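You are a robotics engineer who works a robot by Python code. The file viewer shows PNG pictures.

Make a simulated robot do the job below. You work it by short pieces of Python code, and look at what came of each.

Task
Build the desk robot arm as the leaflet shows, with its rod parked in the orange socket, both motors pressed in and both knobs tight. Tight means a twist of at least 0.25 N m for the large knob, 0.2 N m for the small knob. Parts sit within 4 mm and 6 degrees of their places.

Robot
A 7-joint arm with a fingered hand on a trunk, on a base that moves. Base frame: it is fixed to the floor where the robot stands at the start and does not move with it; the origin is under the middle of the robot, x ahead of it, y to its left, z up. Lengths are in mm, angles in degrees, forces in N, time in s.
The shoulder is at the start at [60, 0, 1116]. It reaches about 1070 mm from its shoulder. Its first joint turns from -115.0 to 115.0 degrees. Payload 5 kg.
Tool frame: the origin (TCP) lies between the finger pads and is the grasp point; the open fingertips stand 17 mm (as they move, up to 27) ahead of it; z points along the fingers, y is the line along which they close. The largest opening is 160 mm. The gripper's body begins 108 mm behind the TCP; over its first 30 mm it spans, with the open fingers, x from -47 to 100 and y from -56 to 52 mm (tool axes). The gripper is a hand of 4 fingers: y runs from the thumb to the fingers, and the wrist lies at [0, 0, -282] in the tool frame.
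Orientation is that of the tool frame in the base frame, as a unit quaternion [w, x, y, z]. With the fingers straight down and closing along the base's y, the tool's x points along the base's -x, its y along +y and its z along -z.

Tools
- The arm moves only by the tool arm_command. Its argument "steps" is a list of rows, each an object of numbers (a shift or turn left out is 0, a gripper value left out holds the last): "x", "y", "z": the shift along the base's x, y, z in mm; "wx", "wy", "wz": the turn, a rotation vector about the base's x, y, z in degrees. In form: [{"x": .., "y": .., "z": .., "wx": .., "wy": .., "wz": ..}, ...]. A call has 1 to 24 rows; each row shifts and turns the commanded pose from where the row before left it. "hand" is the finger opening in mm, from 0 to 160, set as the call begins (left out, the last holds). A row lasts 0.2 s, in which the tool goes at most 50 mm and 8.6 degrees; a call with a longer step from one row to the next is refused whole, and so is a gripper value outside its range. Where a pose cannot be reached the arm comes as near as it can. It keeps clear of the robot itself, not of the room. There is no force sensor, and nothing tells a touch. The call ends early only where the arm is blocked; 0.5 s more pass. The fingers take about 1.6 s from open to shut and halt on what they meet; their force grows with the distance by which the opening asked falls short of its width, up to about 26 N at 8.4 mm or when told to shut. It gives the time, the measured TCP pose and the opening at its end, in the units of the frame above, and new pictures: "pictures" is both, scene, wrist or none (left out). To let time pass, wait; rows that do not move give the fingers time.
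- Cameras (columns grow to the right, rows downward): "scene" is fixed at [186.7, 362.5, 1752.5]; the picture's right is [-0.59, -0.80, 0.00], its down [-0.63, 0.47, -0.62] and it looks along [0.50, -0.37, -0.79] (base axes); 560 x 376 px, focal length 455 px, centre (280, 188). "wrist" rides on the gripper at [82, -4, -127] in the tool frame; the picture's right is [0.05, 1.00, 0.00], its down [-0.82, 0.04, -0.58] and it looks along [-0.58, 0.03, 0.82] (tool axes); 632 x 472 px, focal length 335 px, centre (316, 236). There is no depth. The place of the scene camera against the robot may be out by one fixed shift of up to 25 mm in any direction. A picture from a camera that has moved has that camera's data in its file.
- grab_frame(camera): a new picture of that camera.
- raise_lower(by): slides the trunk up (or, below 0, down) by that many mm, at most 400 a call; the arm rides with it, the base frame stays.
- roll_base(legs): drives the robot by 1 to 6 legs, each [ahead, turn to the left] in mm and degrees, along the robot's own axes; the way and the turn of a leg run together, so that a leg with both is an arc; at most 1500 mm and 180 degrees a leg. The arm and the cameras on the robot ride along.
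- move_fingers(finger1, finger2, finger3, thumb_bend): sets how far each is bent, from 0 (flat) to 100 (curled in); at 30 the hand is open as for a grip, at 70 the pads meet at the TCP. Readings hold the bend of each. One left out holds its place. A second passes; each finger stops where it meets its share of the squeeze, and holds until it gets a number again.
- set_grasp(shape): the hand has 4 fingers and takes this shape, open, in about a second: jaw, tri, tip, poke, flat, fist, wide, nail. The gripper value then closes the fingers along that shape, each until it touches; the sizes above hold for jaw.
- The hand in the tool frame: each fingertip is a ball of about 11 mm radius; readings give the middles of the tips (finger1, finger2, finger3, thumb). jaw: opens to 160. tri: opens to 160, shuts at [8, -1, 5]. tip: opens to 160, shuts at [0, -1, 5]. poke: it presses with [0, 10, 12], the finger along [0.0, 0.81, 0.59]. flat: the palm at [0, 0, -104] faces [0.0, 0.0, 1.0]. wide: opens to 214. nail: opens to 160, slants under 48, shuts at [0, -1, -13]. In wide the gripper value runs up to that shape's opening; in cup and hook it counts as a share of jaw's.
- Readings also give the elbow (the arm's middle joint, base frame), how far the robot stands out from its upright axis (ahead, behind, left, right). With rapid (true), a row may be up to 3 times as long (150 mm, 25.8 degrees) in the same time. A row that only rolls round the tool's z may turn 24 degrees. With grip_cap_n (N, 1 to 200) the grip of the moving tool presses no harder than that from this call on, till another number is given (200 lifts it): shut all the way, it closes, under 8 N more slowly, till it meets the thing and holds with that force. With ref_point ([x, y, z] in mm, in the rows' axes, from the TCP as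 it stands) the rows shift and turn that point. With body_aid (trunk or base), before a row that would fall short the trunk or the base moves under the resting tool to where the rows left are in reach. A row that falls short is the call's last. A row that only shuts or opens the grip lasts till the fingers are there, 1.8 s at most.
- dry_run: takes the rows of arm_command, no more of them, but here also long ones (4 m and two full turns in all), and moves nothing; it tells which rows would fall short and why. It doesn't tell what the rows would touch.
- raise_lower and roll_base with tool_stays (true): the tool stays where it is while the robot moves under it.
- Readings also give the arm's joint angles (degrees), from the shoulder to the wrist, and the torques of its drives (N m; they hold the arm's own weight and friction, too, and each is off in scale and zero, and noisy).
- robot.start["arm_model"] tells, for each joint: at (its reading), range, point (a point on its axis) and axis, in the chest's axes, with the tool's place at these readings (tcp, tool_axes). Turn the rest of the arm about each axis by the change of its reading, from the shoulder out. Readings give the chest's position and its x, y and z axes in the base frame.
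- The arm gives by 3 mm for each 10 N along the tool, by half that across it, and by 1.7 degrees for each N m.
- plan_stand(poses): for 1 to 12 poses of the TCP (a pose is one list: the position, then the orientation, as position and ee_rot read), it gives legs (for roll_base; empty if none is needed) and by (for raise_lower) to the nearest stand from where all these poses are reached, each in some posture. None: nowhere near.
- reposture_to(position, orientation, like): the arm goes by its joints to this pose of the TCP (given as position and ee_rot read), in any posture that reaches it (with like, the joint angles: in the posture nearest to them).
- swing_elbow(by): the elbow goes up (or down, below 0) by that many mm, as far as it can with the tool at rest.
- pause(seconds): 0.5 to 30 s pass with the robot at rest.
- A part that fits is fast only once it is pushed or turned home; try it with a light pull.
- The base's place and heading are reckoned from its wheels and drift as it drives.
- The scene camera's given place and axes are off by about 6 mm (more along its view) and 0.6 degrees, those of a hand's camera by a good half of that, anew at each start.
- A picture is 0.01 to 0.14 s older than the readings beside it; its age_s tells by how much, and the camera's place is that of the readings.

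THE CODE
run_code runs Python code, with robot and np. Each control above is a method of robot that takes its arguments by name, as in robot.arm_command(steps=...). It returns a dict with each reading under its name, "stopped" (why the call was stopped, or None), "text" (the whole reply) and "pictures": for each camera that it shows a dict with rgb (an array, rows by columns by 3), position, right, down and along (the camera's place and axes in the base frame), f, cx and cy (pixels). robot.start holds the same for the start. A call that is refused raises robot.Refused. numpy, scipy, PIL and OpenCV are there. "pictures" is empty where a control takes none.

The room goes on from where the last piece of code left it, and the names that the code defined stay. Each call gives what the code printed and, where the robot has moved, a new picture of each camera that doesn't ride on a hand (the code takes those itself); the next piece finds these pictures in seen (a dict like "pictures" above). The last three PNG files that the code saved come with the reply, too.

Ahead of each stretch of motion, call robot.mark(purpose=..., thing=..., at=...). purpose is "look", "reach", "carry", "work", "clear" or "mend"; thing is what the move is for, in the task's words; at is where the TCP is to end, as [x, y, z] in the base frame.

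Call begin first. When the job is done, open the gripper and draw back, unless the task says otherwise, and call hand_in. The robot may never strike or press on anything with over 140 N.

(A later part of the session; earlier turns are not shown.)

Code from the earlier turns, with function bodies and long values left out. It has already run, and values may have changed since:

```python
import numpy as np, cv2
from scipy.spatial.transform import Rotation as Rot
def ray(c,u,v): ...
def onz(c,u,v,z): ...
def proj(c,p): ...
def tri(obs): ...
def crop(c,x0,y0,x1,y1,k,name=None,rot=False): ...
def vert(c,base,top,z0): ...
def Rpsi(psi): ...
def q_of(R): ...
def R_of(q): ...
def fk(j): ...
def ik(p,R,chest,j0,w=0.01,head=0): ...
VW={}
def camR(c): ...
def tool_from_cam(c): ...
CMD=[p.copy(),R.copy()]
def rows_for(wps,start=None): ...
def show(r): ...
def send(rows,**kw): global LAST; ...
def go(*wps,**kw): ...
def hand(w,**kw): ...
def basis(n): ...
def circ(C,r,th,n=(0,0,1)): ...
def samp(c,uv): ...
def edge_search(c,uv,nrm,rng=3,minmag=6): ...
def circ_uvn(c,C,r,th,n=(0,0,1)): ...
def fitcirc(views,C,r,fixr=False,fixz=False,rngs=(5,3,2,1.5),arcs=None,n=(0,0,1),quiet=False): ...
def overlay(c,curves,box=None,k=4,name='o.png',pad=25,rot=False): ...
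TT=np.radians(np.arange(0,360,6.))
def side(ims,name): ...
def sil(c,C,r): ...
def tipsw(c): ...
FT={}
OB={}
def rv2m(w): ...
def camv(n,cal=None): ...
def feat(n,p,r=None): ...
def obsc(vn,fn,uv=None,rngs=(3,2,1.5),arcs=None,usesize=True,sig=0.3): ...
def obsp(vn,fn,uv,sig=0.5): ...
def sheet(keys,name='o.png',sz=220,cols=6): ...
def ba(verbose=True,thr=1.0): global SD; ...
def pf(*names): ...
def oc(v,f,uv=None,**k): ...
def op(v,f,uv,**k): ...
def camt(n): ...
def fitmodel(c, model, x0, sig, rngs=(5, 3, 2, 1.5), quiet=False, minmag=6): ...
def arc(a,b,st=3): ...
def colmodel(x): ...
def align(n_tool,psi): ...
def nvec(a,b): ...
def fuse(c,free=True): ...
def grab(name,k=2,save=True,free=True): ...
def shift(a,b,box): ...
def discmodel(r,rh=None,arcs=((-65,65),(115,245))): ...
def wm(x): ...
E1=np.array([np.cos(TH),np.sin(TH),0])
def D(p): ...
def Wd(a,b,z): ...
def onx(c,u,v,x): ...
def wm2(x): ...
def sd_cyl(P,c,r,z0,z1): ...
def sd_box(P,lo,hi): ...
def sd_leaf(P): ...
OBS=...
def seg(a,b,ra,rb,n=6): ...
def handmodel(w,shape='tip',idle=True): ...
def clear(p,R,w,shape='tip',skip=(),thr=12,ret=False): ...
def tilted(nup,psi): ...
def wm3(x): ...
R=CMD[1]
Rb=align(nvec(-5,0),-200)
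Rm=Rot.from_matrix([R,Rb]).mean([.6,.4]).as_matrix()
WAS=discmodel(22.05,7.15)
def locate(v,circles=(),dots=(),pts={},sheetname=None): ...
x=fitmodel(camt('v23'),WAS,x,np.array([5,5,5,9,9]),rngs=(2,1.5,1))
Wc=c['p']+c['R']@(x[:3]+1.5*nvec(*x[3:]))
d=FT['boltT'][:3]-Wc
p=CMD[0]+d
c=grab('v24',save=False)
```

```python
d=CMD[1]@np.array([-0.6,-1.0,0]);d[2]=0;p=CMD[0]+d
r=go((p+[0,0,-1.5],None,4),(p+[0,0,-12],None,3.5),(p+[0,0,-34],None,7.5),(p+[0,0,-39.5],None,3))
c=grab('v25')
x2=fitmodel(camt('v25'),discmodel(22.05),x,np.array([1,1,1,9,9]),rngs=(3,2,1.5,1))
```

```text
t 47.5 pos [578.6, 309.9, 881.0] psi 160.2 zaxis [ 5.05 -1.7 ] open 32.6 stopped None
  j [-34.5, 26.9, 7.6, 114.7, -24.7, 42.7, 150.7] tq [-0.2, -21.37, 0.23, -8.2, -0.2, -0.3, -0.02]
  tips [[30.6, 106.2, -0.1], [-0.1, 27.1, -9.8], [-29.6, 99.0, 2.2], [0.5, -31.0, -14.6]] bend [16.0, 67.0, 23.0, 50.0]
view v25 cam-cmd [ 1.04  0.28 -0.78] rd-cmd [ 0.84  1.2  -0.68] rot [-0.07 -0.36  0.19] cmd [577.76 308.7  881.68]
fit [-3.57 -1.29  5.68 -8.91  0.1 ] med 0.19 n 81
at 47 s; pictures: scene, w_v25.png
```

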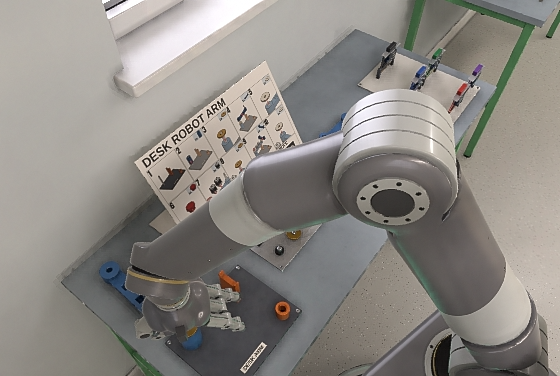

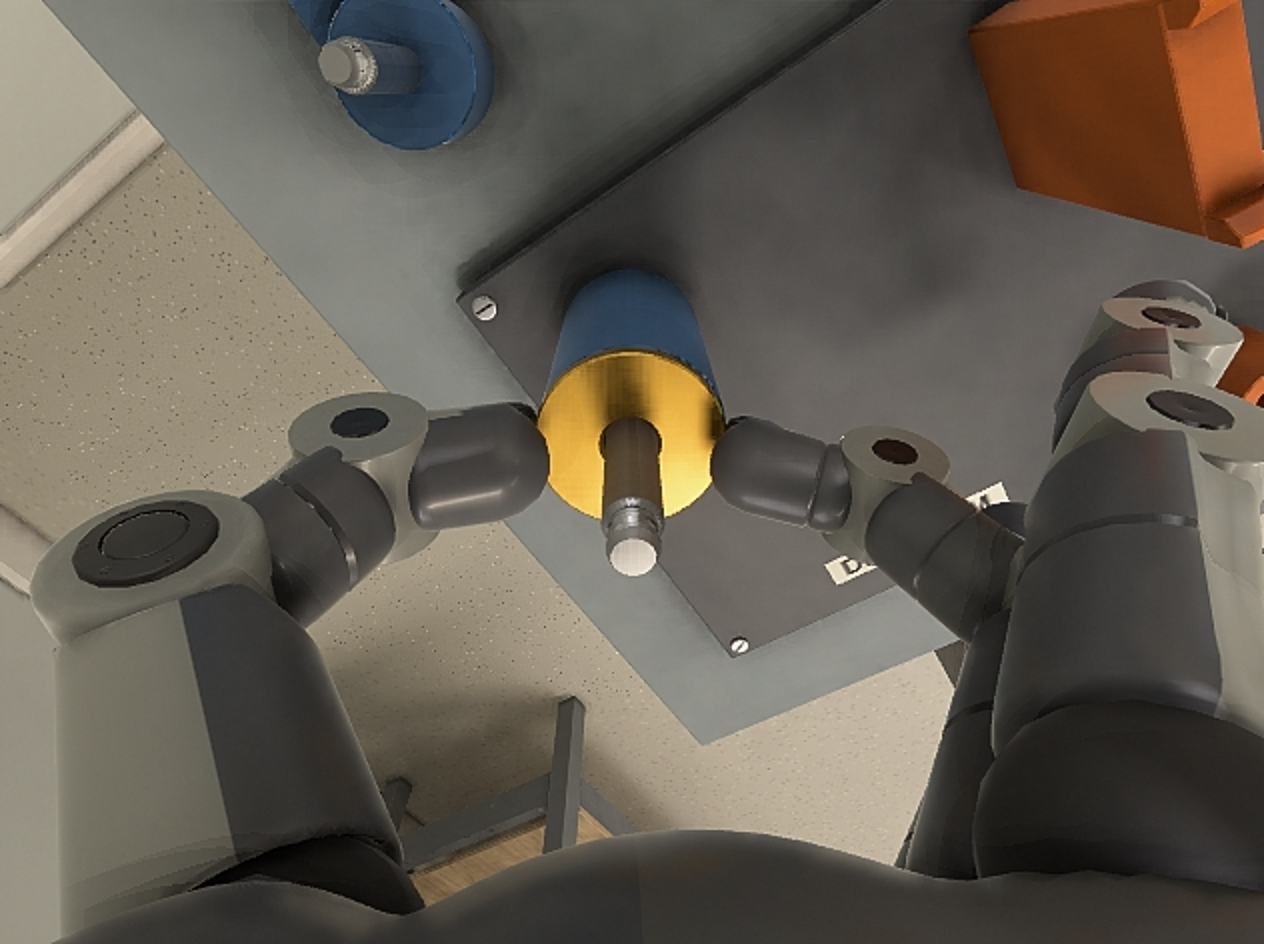

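```python
OB.pop(('v23','pinT'));cS=camv('S')
def onE1(c,u,v,e):
    o,d=ray(c,u,v);return o+d*(e-o@E1)/(d@E1)
print('desk back',D(onz(cS,183/3,848/3,796)),D(onz(cS,1065/3,87/3,796)),'wall',D(onz(camv('v23'),218/2,60/2,0)),D(onz(camv('v23'),240/2,92/2,0)))
for e in (985,1000):
    p=onE1(cS,345/3,228/3,e);print('sill',D(p),D(onz(cS,403/3,262/3,p[2])),D(onz(cS,830/3,0,p[2])))
feat('hubB',[823,381,828],22)
obsc('S','hubB',(328/3,808/3),usesize=False,rngs=(2,1));obsp('v8','hubB',(1250/2,91/2),1.0)
ba(False);pf('hubB','hubP','pinT');print(D(FT['hubB']),D(FT['hubP']),np.linalg.norm(FT['hubB'][:2]-FT['hubP'][:2]))
print('pocket1',[D(tri([(camv('v7'),a[0]/2,a[1]/2),(camv('v8'),b[0]/2,b[1]/2)])[0]) for a,b in [((1033,88),(953,123)),((1070,89),(992,117)),((1016,134),(951,167)),((1053,138),(990,160))]])
print('post',[D(tri([(camv('v23'),a[0]/2,a[1]/2),(camv('v25'),b[0]/2,b[1]/2)])[0]) for a,b in [((897,38),(971,31)),((937,158),(1017,187)),((1061,190),(1243,247)),((1041,172),(1203,221))]])
side([crop(VW['v23'],440,0,570,110,5),crop(VW['v25'],470,0,632,130,5)],'a.png')
crop(VW['v11'],420,40,632,170,6,'b.png')
```

```text
desk back [972.33 229.77 796.  ] [  969.54 -1041.67   796.  ] wall [1019.69  566.9     0.  ] [977.52 571.51   0.  ]
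sill [ 985.    -77.78 1180.7 ] [ 929.13  -77.82 1180.7 ] [ 903.42 -490.2  1180.7 ]
sill [1000.    -85.95 1168.38] [ 942.92  -85.99 1168.38] [ 916.66 -507.3  1168.38]
hubB [822.04 378.97 821.55  22.  ] +- [ 7.27  0.75  9.13 20.  ]
hubP [664.9  341.69 823.85  17.88] +- [0.44 0.37 0.7  0.13]
pinT [665.08 342.11 866.94   3.3 ] +- [ 0.48  0.37  0.61 20.  ]
[893.42 145.5  821.55] [732.03 151.57 823.85] 161.50225685119264
pocket1 [array([781.2 , 158.71, 813.54]), array([793.42, 158.99, 819.56]), array([780.66, 141.84, 813.73]), array([796.99, 140.83, 813.38])]
post [array([659.71,  21.33, 797.73]), array([616.86,  25.17, 805.39]), array([616.89,  25.24, 888.24]), array([619.94,  24.37, 877.98])]
at 47 s; pictures: a.png, b.png
```

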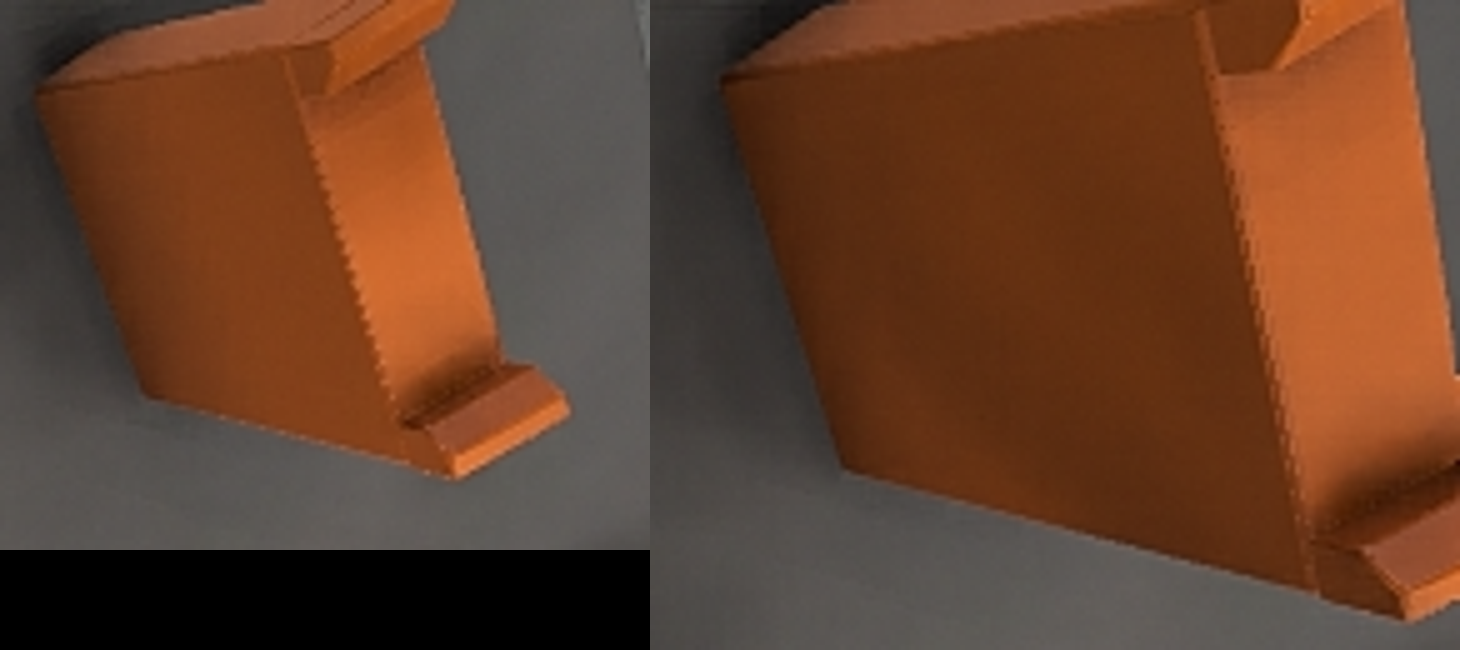

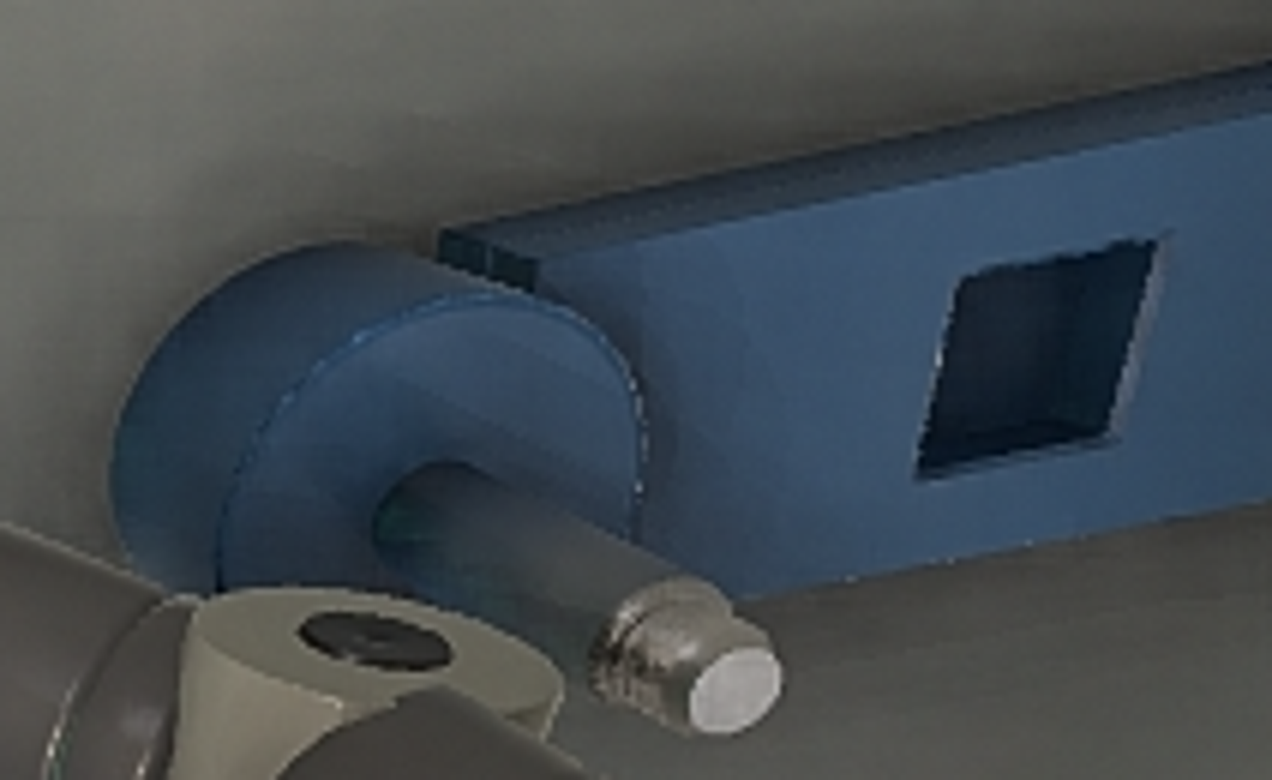

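```python
robot.mark(purpose='clear',thing='large brass washer',at=[577.8,308.7,945])
r=hand(56,grip_cap_n=200)
c=grab('v26',save=False);crop(c,200,120,450,300,4,'a.png')
r=go((CMD[0]+[0,0,30],None,20),([580,310,944],-198,35))
robot.mark(purpose='reach',thing='upper arm',at=[752,362,820])
r=go(([640,328,950],-188,45),([750,361,905],-166.7,40))
r=robot.set_grasp(shape='jaw');LAST=r;show(r)
c=grab('v27')
```

```text
t 49.0 pos [578.7, 310.0, 881.2] psi 160.2 zaxis [ 5.05 -1.7 ] open 56.2 stopped None
  j [-34.5, 26.9, 7.6, 114.7, -24.7, 42.7, 150.8] tq [0.12, -21.66, 0.4, -8.04, -0.15, -0.24, -0.06]
  tips [[30.2, 124.4, -14.3], [0.0, 38.3, -5.6], [-30.3, 124.0, -14.3], [0.6, -41.0, -7.8]] bend [2.0, 58.0, 2.0, 42.0]
view v26 cam-cmd [ 1.09  0.32 -0.6 ] rd-cmd [ 0.94  1.3  -0.48] rot [-0.06 -0.37  0.19] cmd [577.76 308.7  881.68]
t 50.3 pos [580.0, 312.4, 944.4] psi 162.1 zaxis [0.28 0.3 ] open 55.9 stopped None
  j [-29.4, 22.4, 10.8, 109.9, -20.5, 55.8, 136.3] tq [0.45, -20.72, 0.82, -9.11, -0.05, -0.25, -0.09]
  tips [[29.7, 125.4, -15.6], [0.0, 38.3, -5.6], [-30.6, 124.2, -15.1], [0.6, -41.0, -7.8]] bend [2.0, 58.0, 2.0, 42.0]
t 52.1 pos [750.1, 361.2, 904.4] psi -166.6 zaxis [0.2  0.25] open 55.9 stopped None
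  j [-23.9, 47.9, 14.7, 73.3, -32.0, 70.8, 96.9] tq [0.38, -30.2, 2.39, -9.86, -0.07, -0.25, -0.01]
  tips [[29.7, 125.4, -15.6], [0.0, 38.3, -5.6], [-30.6, 124.2, -15.1], [0.6, -41.0, -7.8]] bend [2.0, 58.0, 2.0, 42.0]
t 53.0 pos [750.1, 361.6, 904.2] psi -166.7 zaxis [0.2  0.25] open 160.0 stopped None
  j [-23.8, 47.8, 14.7, 73.5, -31.9, 70.5, 97.1] tq [0.4, -30.55, 2.12, -10.1, -0.12, -0.14, -0.05]
  tips [[29.5, 91.8, 6.2], [0.2, 89.9, 5.8], [-30.3, 91.2, 5.6], [0.5, -90.7, 4.8]] bend [29.0, 30.0, 29.0, 31.0]
view v27 cam-cmd [ 1.08 -0.48  0.52] rd-cmd [ 0.1  0.6 -0.8] rot [ 0.11 -0.03  0.04] cmd [750. 361. 905.]
at 53 s; pictures: scene, a.png, w_v27.png
```

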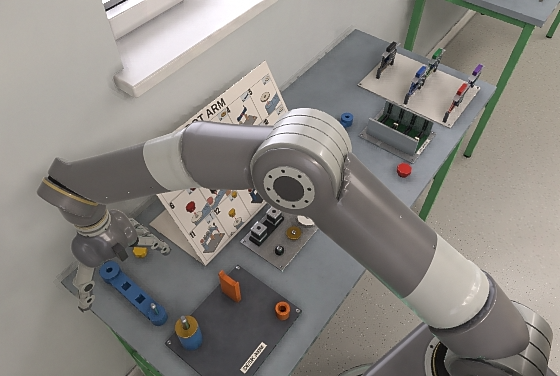

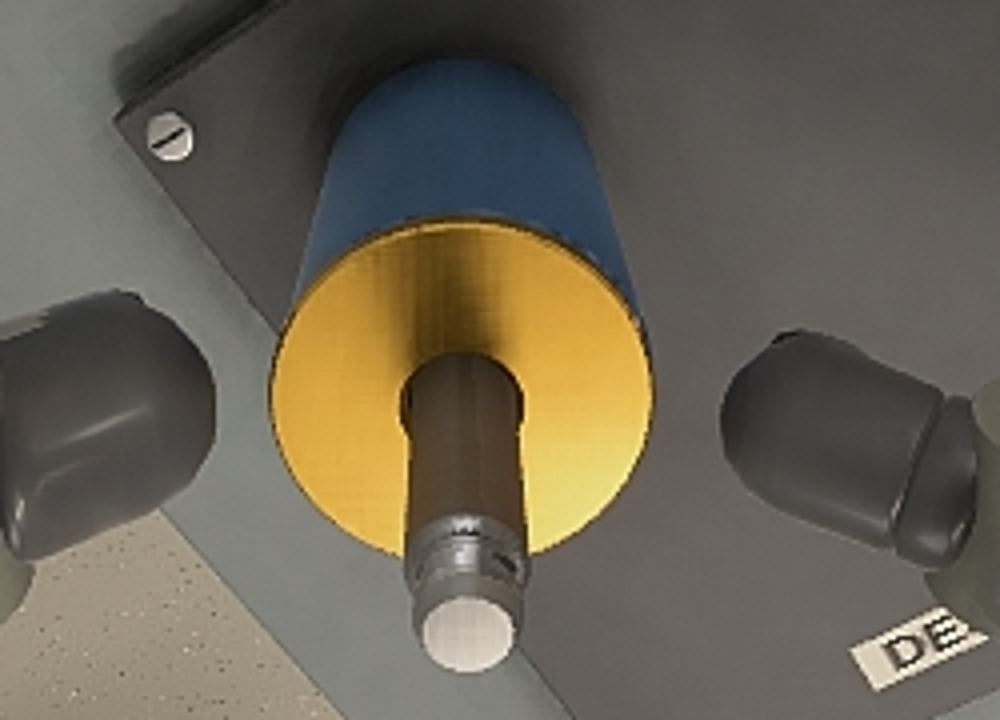

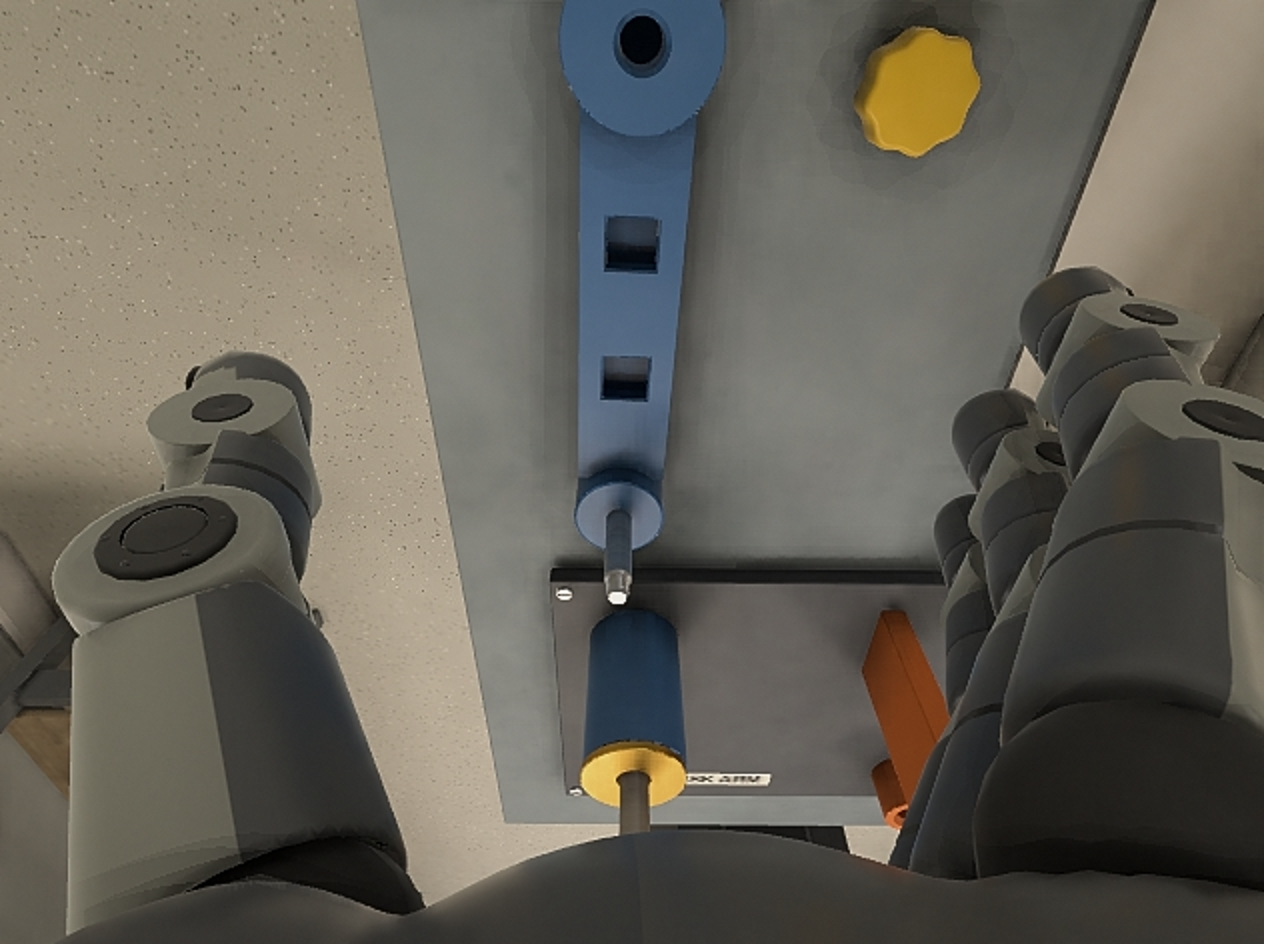

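```python
FT['hubB'][:3]=onz(camv('v27'),642/2,44/2,824);feat('yel',onz(camv('v27'),921/2,92/2,818),16)
obsc('v8','hubB',rngs=(4,2,1.5),arcs=[(100,260)])
obsp('S','yel',(80+360/6,230+118/6),.7);obsp('v7','yel',(1166/2,315/2),.7);obsp('v8','yel',(1166/2,283/2),.7)
c=locate('v27',[('hubB',[(70,320)]),'hubP'],['p1'],{'pinT':(617.5,597),'yel':(921,92),'p4':(575,792)},'b.png')
pf('hubB','hubP','pinT','yel','boltT');v=FT['hubB'][:2]-FT['hubP'][:2];print(np.linalg.norm(v),np.degrees(np.arctan2(v[1],v[0])))
# arm frame: origin big hub axis at underside, +x to pin hub
def armpose(x):  # x,y,z,yaw
    return Rot.from_euler('z',x[3],degrees=True).as_matrix(),np.array(x[:3])
def line(a,b,n=12): return np.linspace(a,b,n)
def sq(cx,h,z,sides=(0,1,2,3)):
    C=[(cx-h,-h),(cx+h,-h),(cx+h,h),(cx-h,h)];o=[]
    for i in sides:
        a=np.r_[C[i],z];b=np.r_[C[(i+1)%4],z];o.append(line(a+(b-a)*.15,b-(b-a)*.15,8))
    return o
A0=np.r_[FT['hubB'][:2],0,np.degrees(np.arctan2(-v[1],-v[0]))]
def beam(x):
    R,t=armpose(A0);L=[line((30,-x[0],x[1]),(135,-x[0],x[1]),30),line((30,x[0],x[1]),(135,x[0],x[1]),30)]+sq(x[2],x[4],x[1])+sq(x[3],x[4],x[1])
    return [P@R.T+t for P in L]
xb=fitmodel([camv(v) for v in ('v27','v7','v8')],lambda x:[beam(x)]*3,[17,814,56,104,8.3],np.array([3,3,3,3,3]),rngs=(3,2,1.5))
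side([overlay(camv('v27'),beam(xb),k=4,name=None),overlay(camv('v8'),beam(xb),k=4,name=None)],'o.png')
```

```text
v27 res {'hubB': [0.1, 0.0], 'hubP': [-0.0, -0.0], 'p1': [0.1, -0.0], 'pinT': [-0.2, -0.1], 'yel': [-0.1, -0.0], 'p4': [0.4, 0.0]} tcp-cmd [ 0.47 -0.22 -0.13]
hubB [820.26 379.07 823.62  21.64] +- [0.5  0.47 0.78 0.17]
hubP [664.86 341.78 823.83  17.76] +- [0.35 0.32 0.44 0.12]
pinT [664.97 342.16 867.08   3.3 ] +- [ 0.37  0.32  0.4  20.  ]
yel [831.46 300.1  815.63  16.  ] +- [ 0.51  0.51  0.82 20.  ]
boltT [577.62 310.08 921.37   4.2 ] +- [ 0.3   0.29  0.43 20.  ]
159.81190993664993 13.494494931014302
fit [ 16.97 813.72  55.02 103.06   8.48] med 0.17 n 374
at 53 s; pictures: b.png, o.png
```

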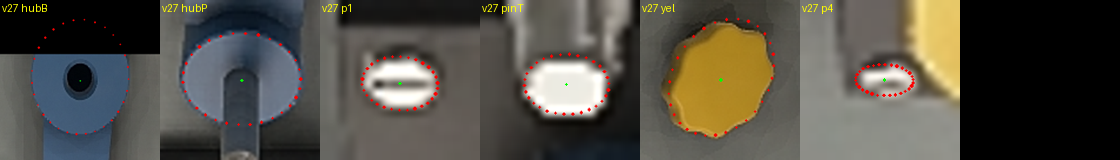

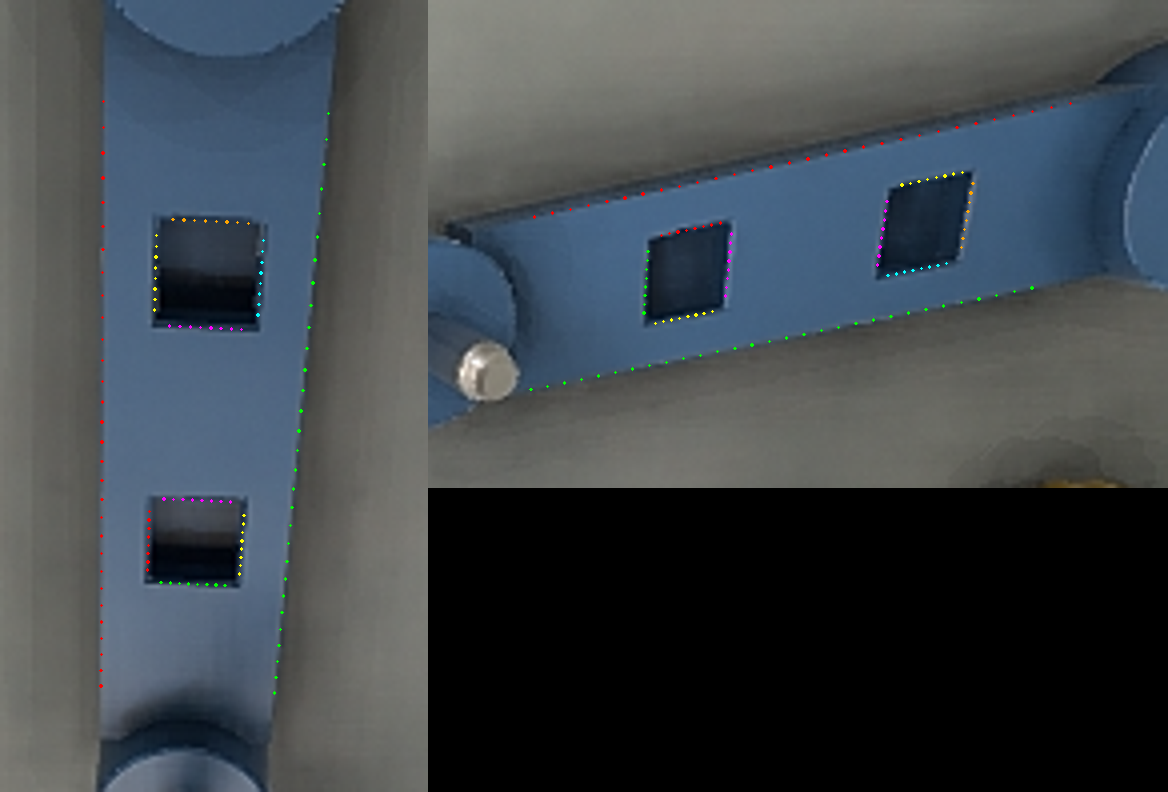

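```python
G=np.array([750.2,362.3,820.3])-[.3,-.15,0]
r=go((G+[0,0,50],-166.5,9),(G+[0,0,10],-166.5,8),(G,-166.5,4),hand=56)
c=grab('v28',save=False)
def armmodel(x,pin=True):
    # x: hub underside centre in tool, rotation vector (deg) from nominal
    R=rv2m(x[3:6])@np.diag([-1.,1,-1]);t=x[:3]
    L=[circ((0,0,27.8),21.7,arc(-110,110)),circ((160,0,27.8),17.8,arc(-120,120,6)),line((30,-17,17.8),(36,-17,17.8),4),line((30,17,17.8),(36,17,17.8),4)]+sq(55,8.5,17.8)+sq(103,8.5,17.8)+[line((84,-17,17.8),(135,-17,17.8),14)]
    return [P@R.T+t for P in L]
xa=fitmodel(camt('v28'),armmodel,[72,0,24.3,0,0,0],np.array([3,3,3,2,2,2]),rngs=(3,2,1.5))
r=hand(20,grip_cap_n=22)
c=grab('v29',save=False,free=False)
xa=fitmodel(camt('v29'),armmodel,xa,np.array([3,3,3,3,3,3]),rngs=(5,3,2,1.5))
overlay(camt('v29'),armmodel(xa),box=[150,0,500,440],k=2,name='a.png')
```

```text
t 55.8 pos [751.2, 362.3, 819.4] psi -166.7 zaxis [0.2  0.25] open 56.0 stopped None
  j [-24.0, 54.8, 14.7, 74.2, -31.6, 61.7, 101.6] tq [-0.35, -30.61, 2.35, -9.68, -0.09, -0.29, 0.01]
  tips [[29.9, 38.0, 6.2], [-0.7, 38.2, 6.7], [-29.9, 37.8, 6.7], [-0.4, -39.7, 3.6]] bend [56.0, 56.0, 56.0, 56.0]
view v28 cam-cmd [-0.37  1.33 -1.35] rd-cmd [ 1.3  -0.15 -0.9 ] rot [ 0.1  -0.08 -0.07] cmd [749.9  362.45 820.3 ]
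fit [72.67 -0.25 22.8   1.48  0.25 -0.26] med 0.32 n 194
t 57.0 pos [751.2, 362.4, 818.9] psi -166.7 zaxis [0.2  0.25] open 31.9 stopped None
  j [-24.0, 54.8, 14.6, 74.2, -31.6, 61.6, 101.7] tq [0.12, -31.85, 2.28, -9.74, -0.12, -0.21, -0.01]
  tips [[29.6, 26.1, 5.5], [0.2, 26.3, 5.8], [-30.2, 25.3, 6.0], [0.1, -26.6, 3.0]] bend [63.0, 63.0, 63.0, 62.0]
view v29 cam-cmd [-0.41  1.38 -1.78] rd-cmd [ 1.3  -0.05 -1.4 ] rot [ 0.08 -0.11 -0.06] cmd [749.9  362.45 820.3 ]
fit [72.71 -0.27 21.6   3.02  0.31  0.06] med 0.38 n 196
at 57 s; pictures: scene, a.png
```

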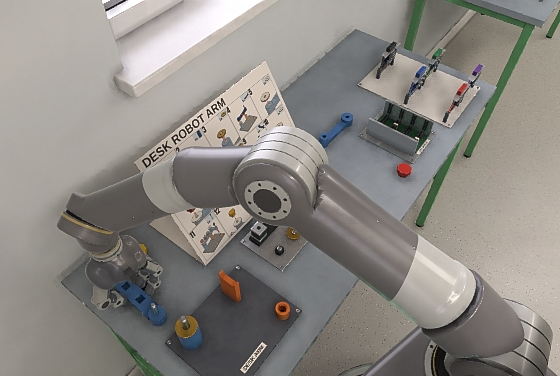

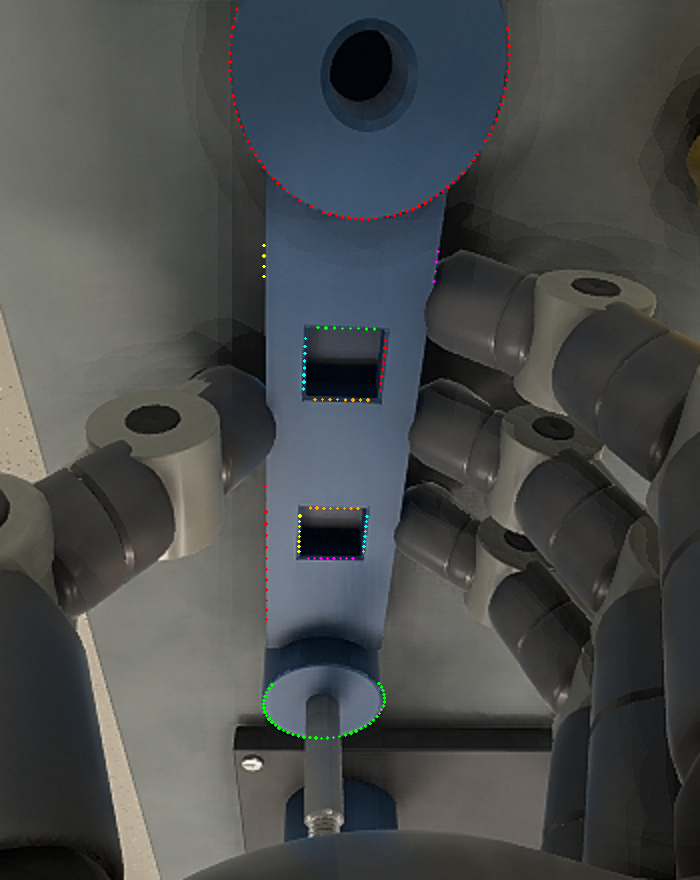

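```python
robot.mark(purpose='carry',thing='upper arm',at=[596.8,240.7,901])
r=go((CMD[0]+[0,0,8],None,4),(CMD[0]+[0,0,25],None,9))
c=grab('v30',save=False)
def armmodel(x):
    R=rv2m(x[3:6])@np.diag([-1.,1,-1]);t=x[:3]
    L=[circ((0,0,27.8),21.75,arc(-110,110)),circ((160,0,27.8),17.85,arc(-120,120,6)),circ((0,0,27.8),8,arc(0,350,10)),line((22,17.1,17.8),(30,17.1,17.8),4),line((22,-17.1,17.8),(55,-17.1,17.8),10),line((84,-17.1,17.8),(135,-17.1,17.8),14),line((118,17.1,17.8),(135,17.1,17.8),6),line((160,5,36),(160,5,58),8),line((160,-5,36),(160,-5,58),8)]
    return [P@R.T+t for P in L]
for v in ('v28','v29','v30'): xa=fitmodel(camt(v),armmodel,xa,np.array([3,3,3,3,3,3]),rngs=(4,3,2,1.5))
overlay(camt('v30'),armmodel(xa),box=[150,0,500,440],k=2,name='a.png')
```

```text
t 58.3 pos [751.1, 363.4, 844.8] psi -166.7 zaxis [0.2  0.25] open 31.5 stopped None
  j [-24.0, 52.5, 14.6, 74.3, -31.5, 64.0, 100.4] tq [-0.06, -31.4, 2.2, -10.67, -0.14, -0.12, -0.11]
  tips [[29.6, 26.1, 5.5], [-0.4, 24.6, 6.3], [-29.5, 25.1, 5.6], [0.1, -26.6, 3.0]] bend [63.0, 63.0, 63.0, 62.0]
view v30 cam-cmd [ 1.25  1.51 -0.9 ] rd-cmd [ 1.2   0.95 -0.5 ] rot [ 0.15 -0.18 -0.05] cmd [749.9  362.45 845.3 ]
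fit [72.48  0.56 23.55 -0.39  0.06 -0.14] med 0.33 n 181
fit [72.5   0.65 22.48  0.94  0.09  0.21] med 0.31 n 182
fit [72.53  0.49 22.54  1.13  0.2   0.09] med 0.32 n 183
at 58 s; pictures: scene, a.png
```

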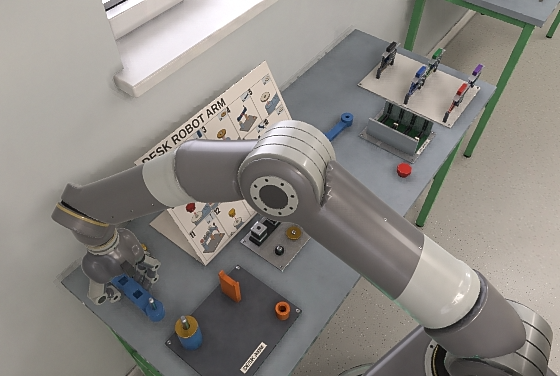

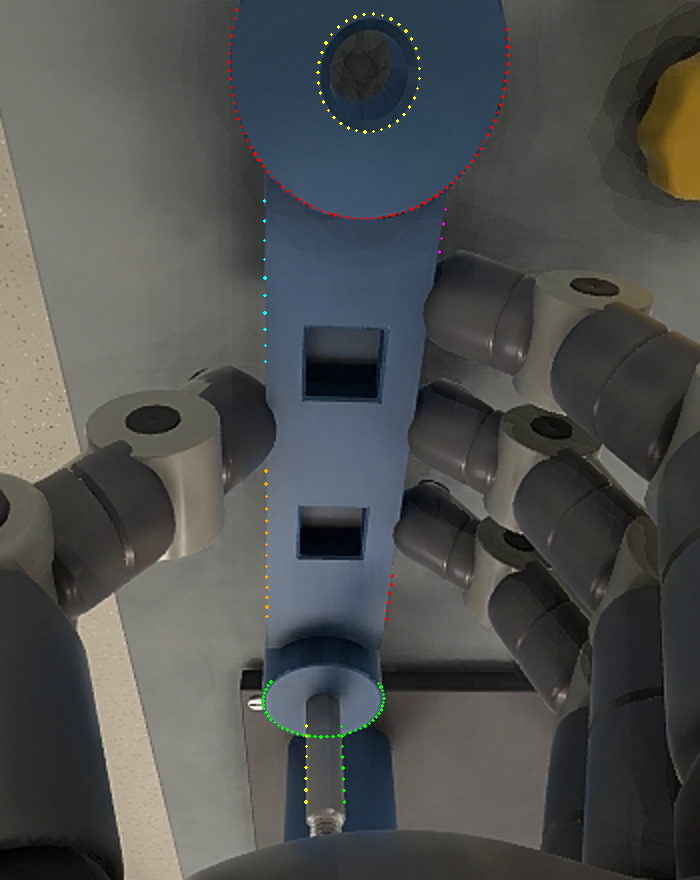

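```python
def armRt(x): return rv2m(x[3:6])@np.diag([-1.,1,-1]),np.array(x[:3])
def tool_for(Ro,to,Rw,tw):
    R=Rw@Ro.T;return np.array(tw)-R@to,R
Rz=lambda a:Rot.from_euler('z',a,degrees=True).as_matrix()
xq=xa.copy();xq[3]+=0.2
ARMYAW=15.5-90
BOLT=FT['boltT'][:3].copy()
p,R=tool_for(*armRt(xq),Rz(ARMYAW),[BOLT[0],BOLT[1],929.5]);print(p)
r=go(([748,358,900],-160,30),([715,335,955],-140,40),(p+[8,4,8],R,40),(p,R,10))
c=grab('v31')
xa=fitmodel(camt('v31'),armmodel,xa,np.array([3,3,3,3,3,3]),rngs=(3,2,1.5))
```

```text
[596.11 240.02 952.27]
t 61.6 pos [596.6, 240.4, 952.7] psi -74.3 zaxis [1.1  0.32] open 31.5 stopped None
  j [2.7, 21.7, 38.9, 115.4, -33.7, 55.9, 16.2] tq [0.59, -17.95, 3.68, -9.71, -0.04, -0.22, -0.07]
  tips [[29.7, 26.0, 5.9], [-0.4, 24.6, 6.3], [-29.5, 25.1, 5.6], [-0.6, -27.2, 2.7]] bend [63.0, 63.0, 63.0, 62.0]
view v31 cam-cmd [1.63 0.02 1.05] rd-cmd [0.49 0.38 0.43] rot [0.11 0.07 0.12] cmd [596.11 240.02 952.27]
fit [72.3   0.07 23.26  0.55  0.01  0.08] med 0.22 n 185
at 62 s; pictures: scene, w_v31.png
```

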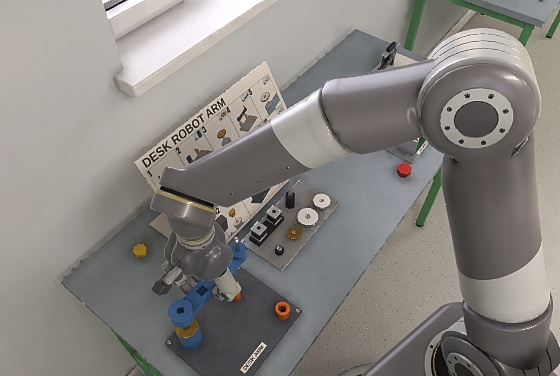

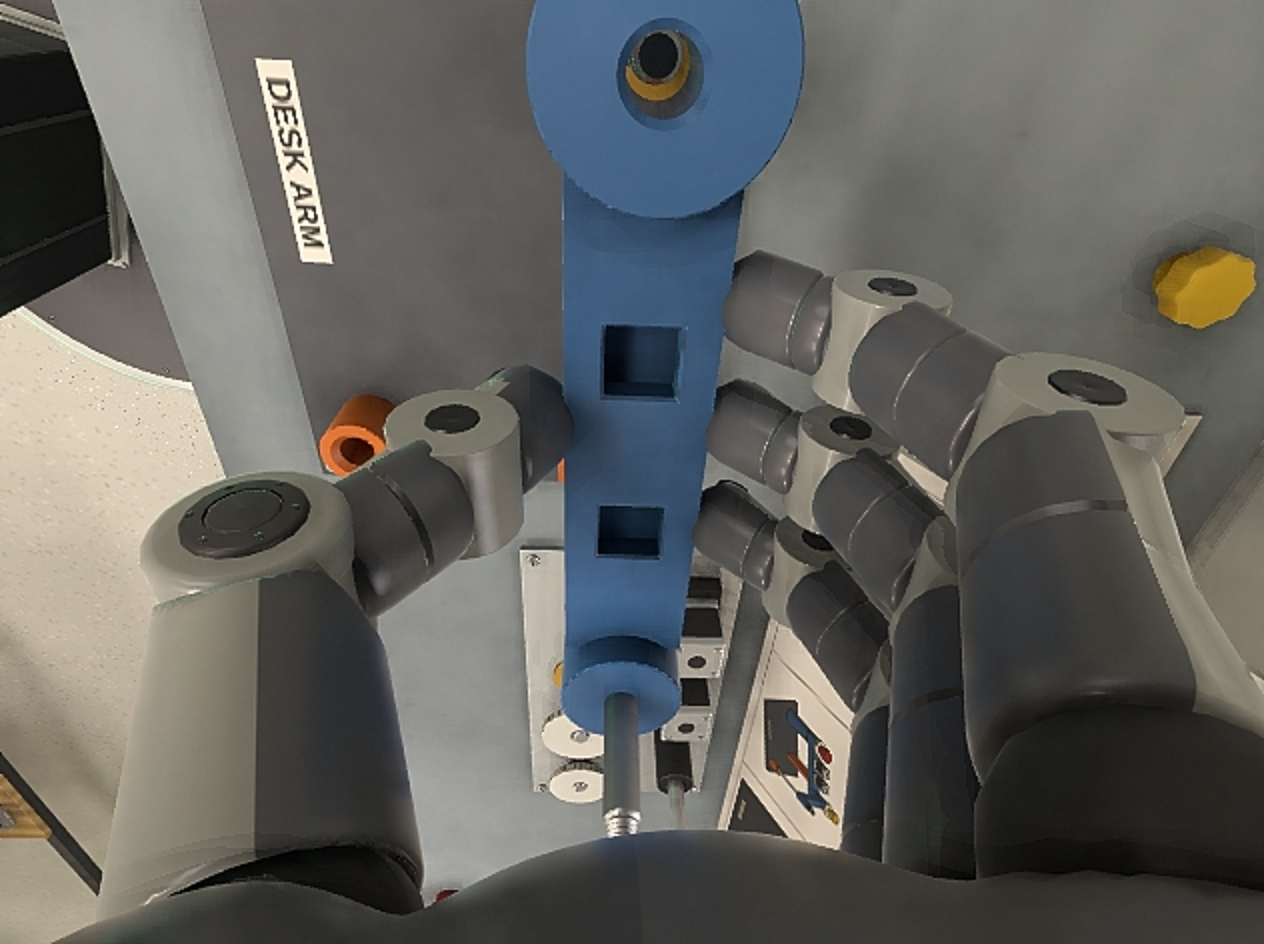

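```python
c=locate('v31',[],['m1','m2'],{'t3':(533,560),'boltT':(658.5,54)})
ct=camt('v31');Ro,to=armRt(xa)
b=fitcirc([c],FT['boltT'][:3],4.0,fixz=True,rngs=(2,1.5,1))
Rw=c['R']@Ro;tw=c['p']+c['R']@to;print('hub',tw,'yaw',np.degrees(np.arctan2(Rw[1,0],Rw[0,0])),'up',Rw[:,2],'pin hub',D(tw+160*Rw[:,0]))
overlay(c,[circ(b[:3],b[3],TT),circ(tw+Rw[:,2]*1.5,6.4,TT,Rw[:,2]),circ(tw+Rw[:,2]*27.8,8,TT,Rw[:,2])],box=[295,0,365,75],k=12)
```

```text
v31 res {'m1': [0.1, -0.1], 'm2': [-0.1, 0.0], 't3': [-0.0, -0.1], 'boltT': [-0.1, 0.2]} tcp-cmd [ 0.09 -0.51  0.12]
circle [577.81 309.93 921.38   3.92] med res 0.05 n 90
hub [577.26 309.27 929.06] yaw -74.43829403584044 up [-0.01 -0.    1.  ] pin hub [639.09 -16.25 929.2 ]
at 62 s; pictures: o.png
```

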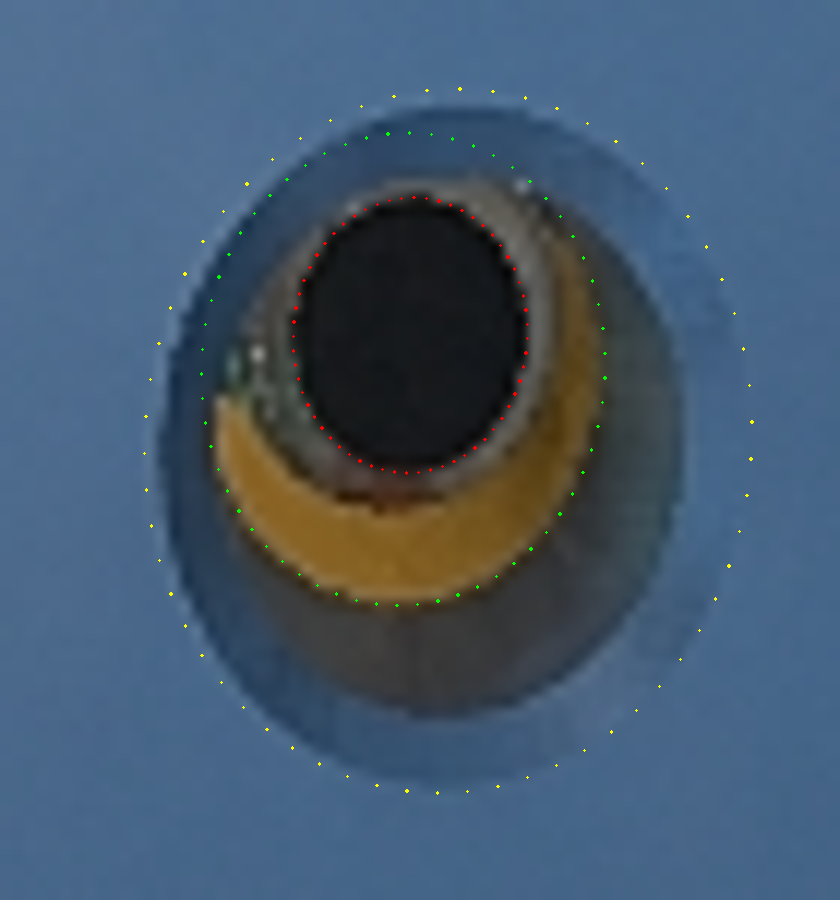

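```python
# move the held part from its estimated world pose to a wanted one, via the commanded pose
def cmd_for(c,Rw,tw,Rn,tn):
    dR=Rn@Rw.T;return np.array(tn)+dR@(c['cmd'][0]-tw),dR@c['cmd'][1]
B=np.array([577.75,309.95,0])
p1,R=cmd_for(c,Rw,tw,Rz(ARMYAW),B+[0,0,924]);p2,_=cmd_for(c,Rw,tw,Rz(ARMYAW),B+[0,0,908]);p3,_=cmd_for(c,Rw,tw,Rz(ARMYAW),B+[0,0,892])
r=go((p1,R,5),(p2,R,4),(p3,R,6))
c=grab('v32',k=2)
xa=fitmodel(camt('v32'),armmodel,xa,np.array([3,3,3,3,3,3]),rngs=(3,2,1.5))
c=camv('v32');Ro,to=armRt(xa);Rw=c['R']@Ro;tw=c['p']+c['R']@to;print('hub',tw,'yaw',np.degrees(np.arctan2(Rw[1,0],Rw[0,0])),'up',Rw[:,2],'at post',D(tw+125*Rw[:,0]))
```

```text
t 63.9 pos [596.2, 241.3, 915.1] psi -74.5 zaxis [0.55 0.16] open 31.4 stopped None
  j [0.5, 25.9, 36.6, 116.0, -35.6, 51.7, 19.9] tq [-0.11, -18.75, 3.38, -8.91, -0.15, -0.17, -0.07]
  tips [[29.7, 26.0, 5.9], [-0.4, 24.6, 6.3], [-29.5, 25.1, 5.6], [-0.6, -27.2, 2.7]] bend [63.0, 63.0, 63.0, 62.0]
view v32 cam-cmd [ 0.34 -0.19  0.21] rd-cmd [-0.6   0.56 -0.05] rot [ 0.07  0.22 -0.02] cmd [596.8  240.74 915.15]
fit [72.28  0.13 23.38  0.55  0.    0.21] med 0.19 n 185
hub [577.76 310.54 891.72] yaw -74.68745589224486 up [-0.  0.  1.] at post [639.32  19.85 891.88]
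at 64 s; pictures: scene, w_v32.png
```

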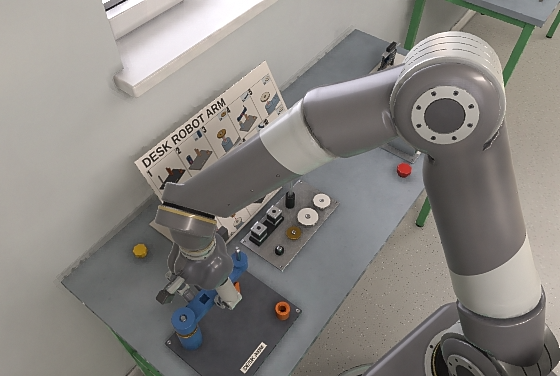

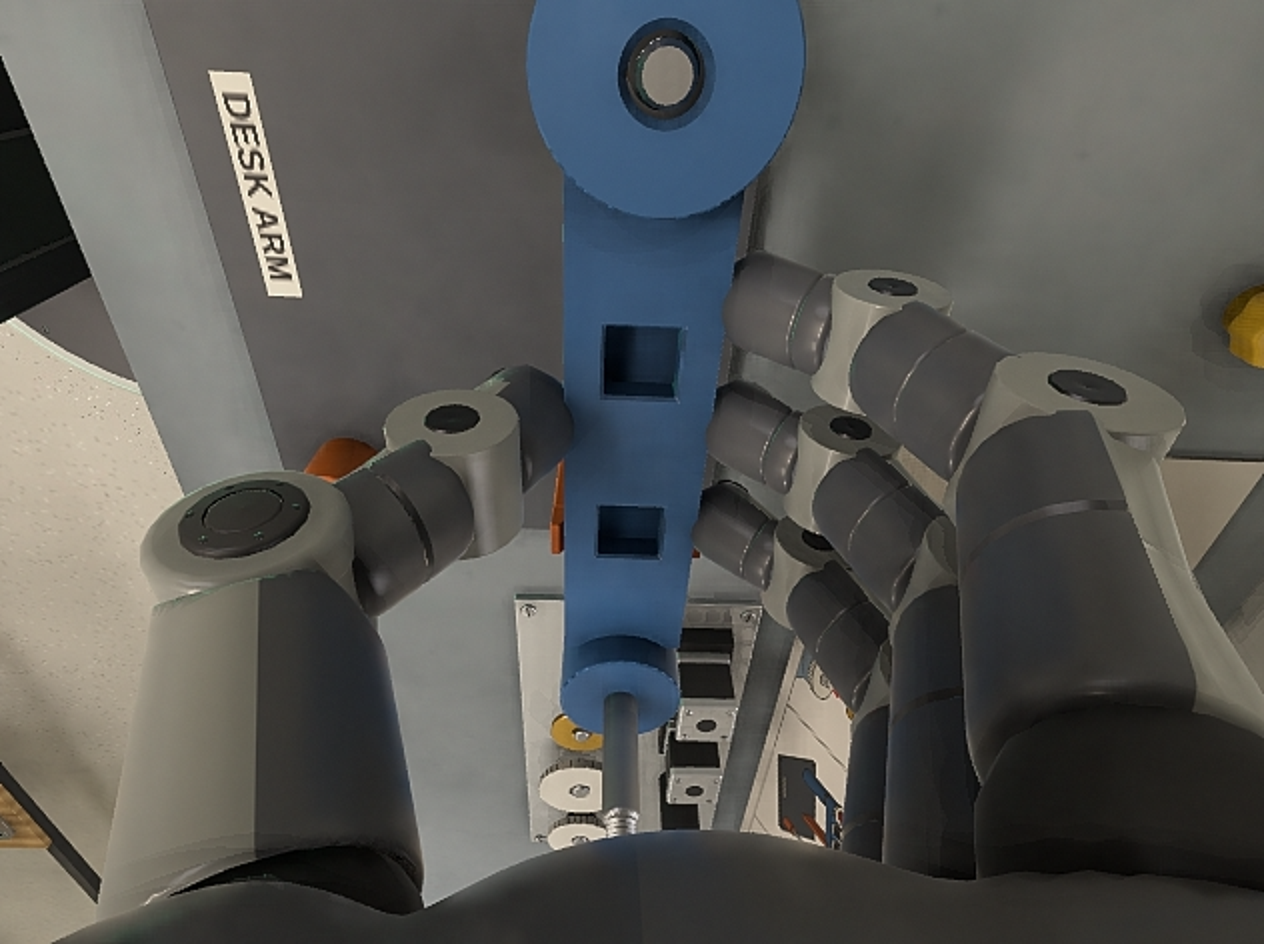

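```python
r=go((CMD[0]+[0.1,-0.3,-8],None,4),(CMD[0]+[0.1,-0.3,-14.5],None,3.3))
c=grab('v33',save=False,free=False)
xa=fitmodel(camt('v33'),armmodel,xa,np.array([3,3,3,3,3,3]),rngs=(3,2,1.5))
c=camv('v33');Ro,to=armRt(xa);Rw=c['R']@Ro;tw=c['p']+c['R']@to;print('hub',tw,'up',Rw[:,2],'at post',D(tw+125*Rw[:,0]))
OBS['arm']=lambda P:np.min([sd_box(P,(622.5,-15,878),(656.5,144,896)),sd_cyl(P,(639.5,144.6),22,878,906),sd_cyl(P,(639.5,-15.4),18,878,906),sd_cyl(P,(639.5,-15.4),5,878,949.3)],0)
def Rty(psi,ty,tx=0): return Rpsi(psi)@rv2m([tx,0,0])@rv2m([0,ty,0])
P=np.r_[FT['wL'][:2],817]
for psi,ty in [(50,-12),(55,-12),(60,-12),(55,-16),(60,-16),(65,-16),(55,-8),(-125,16),(-125,20)]:
    R=Rty(psi,ty);j,e=ik(P,R,np.array([126,0,1116]),np.array([10,30,10,120,-20,35,-100-psi]))
    print(psi,ty,R[:,2],j.round());clear(P,R,56,'nail',skip=('wL',),thr=10)
```

```text
t 65.1 pos [596.5, 241.0, 901.9] psi -74.5 zaxis [0.62 0.25] open 31.7 stopped None
  j [-0.4, 27.1, 35.6, 116.5, -36.3, 49.7, 21.6] tq [-0.3, -17.22, 2.35, -5.97, -0.1, -0.02, 0.0]
  tips [[29.7, 26.0, 5.9], [-0.4, 24.6, 6.3], [-29.5, 25.1, 5.6], [-0.6, -27.2, 2.7]] bend [63.0, 63.0, 63.0, 62.0]
view v33 cam-cmd [-0.04 -1.34  1.69] rd-cmd [-0.4   0.56  1.25] rot [0.16 0.01 0.1 ] cmd [596.9  240.44 900.65]
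fit [72.26  0.08 23.21  0.23 -0.15  0.13] med 0.20 n 186
hub [577.62 309.76 878.97] up [-0.01 -0.    1.  ] at post [639.26  19.14 879.21]
50 -12 [ 0.13  0.16 -0.98] [  33.   34.   21.  120.   -9.   27. -161.]
[(2.8, 'th', 'wS'), (6.9, 'f2', 'tray'), (8.4, 'f2', 'bS'), (8.4, 'th', 'tray')]
55 -12 [ 0.12  0.17 -0.98] [  34.   35.   21.  119.   -8.   28. -167.]
[(5.8, 'th', 'wS'), (6.9, 'f2', 'tray'), (8.4, 'th', 'tray'), (9.3, 'palm', 'rod')]
60 -12 [ 0.1   0.18 -0.98] [  34.   35.   21.  118.   -8.   30. -173.]
[(6.3, 'palm', 'rod'), (6.9, 'f2', 'tray'), (8.4, 'th', 'tray'), (9.1, 'th', 'wS')]
55 -16 [ 0.16  0.23 -0.96] [  41.   36.   27.  120.   -7.   26. -171.]
[(5.1, 'th', 'wS'), (6.8, 'f2', 'tray'), (8.2, 'th', 'tray')]
60 -16 [ 0.14  0.24 -0.96] [  40.   37.   26.  119.   -6.   29. -177.]
[(6.8, 'f2', 'tray'), (8.2, 'th', 'tray'), (8.4, 'th', 'wS')]
65 -16 [ 0.12  0.25 -0.96] [  40.   37.   26.  117.   -6.   31. -183.]
[(6.8, 'f2', 'tray'), (8.2, 'th', 'tray')]
55 -8 [ 0.08  0.11 -0.99] [  27.   34.   16.  118.  -11.   31. -164.]
[(0.8, 'palm', 'rod'), (6.4, 'th', 'wS'), (7.1, 'f2', 'tray'), (8.6, 'th', 'tray')]
-125 16 [ 0.16  0.23 -0.96] [ 41.  36.  27. 120.  -7.  26.   9.]
[(6.6, 'f2', 'wS'), (6.8, 'f2', 'tray'), (8.2, 'th', 'tray')]
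-125 20 [ 0.2   0.28 -0.94] [ 48.  38.  33. 121.  -6.  24.   7.]
[(6.0, 'f2', 'wS'), (6.7, 'f2', 'tray'), (8.1, 'f3', 'desk'), (8.1, 'th', 'tray')]
at 65 s; pictures: scene
```

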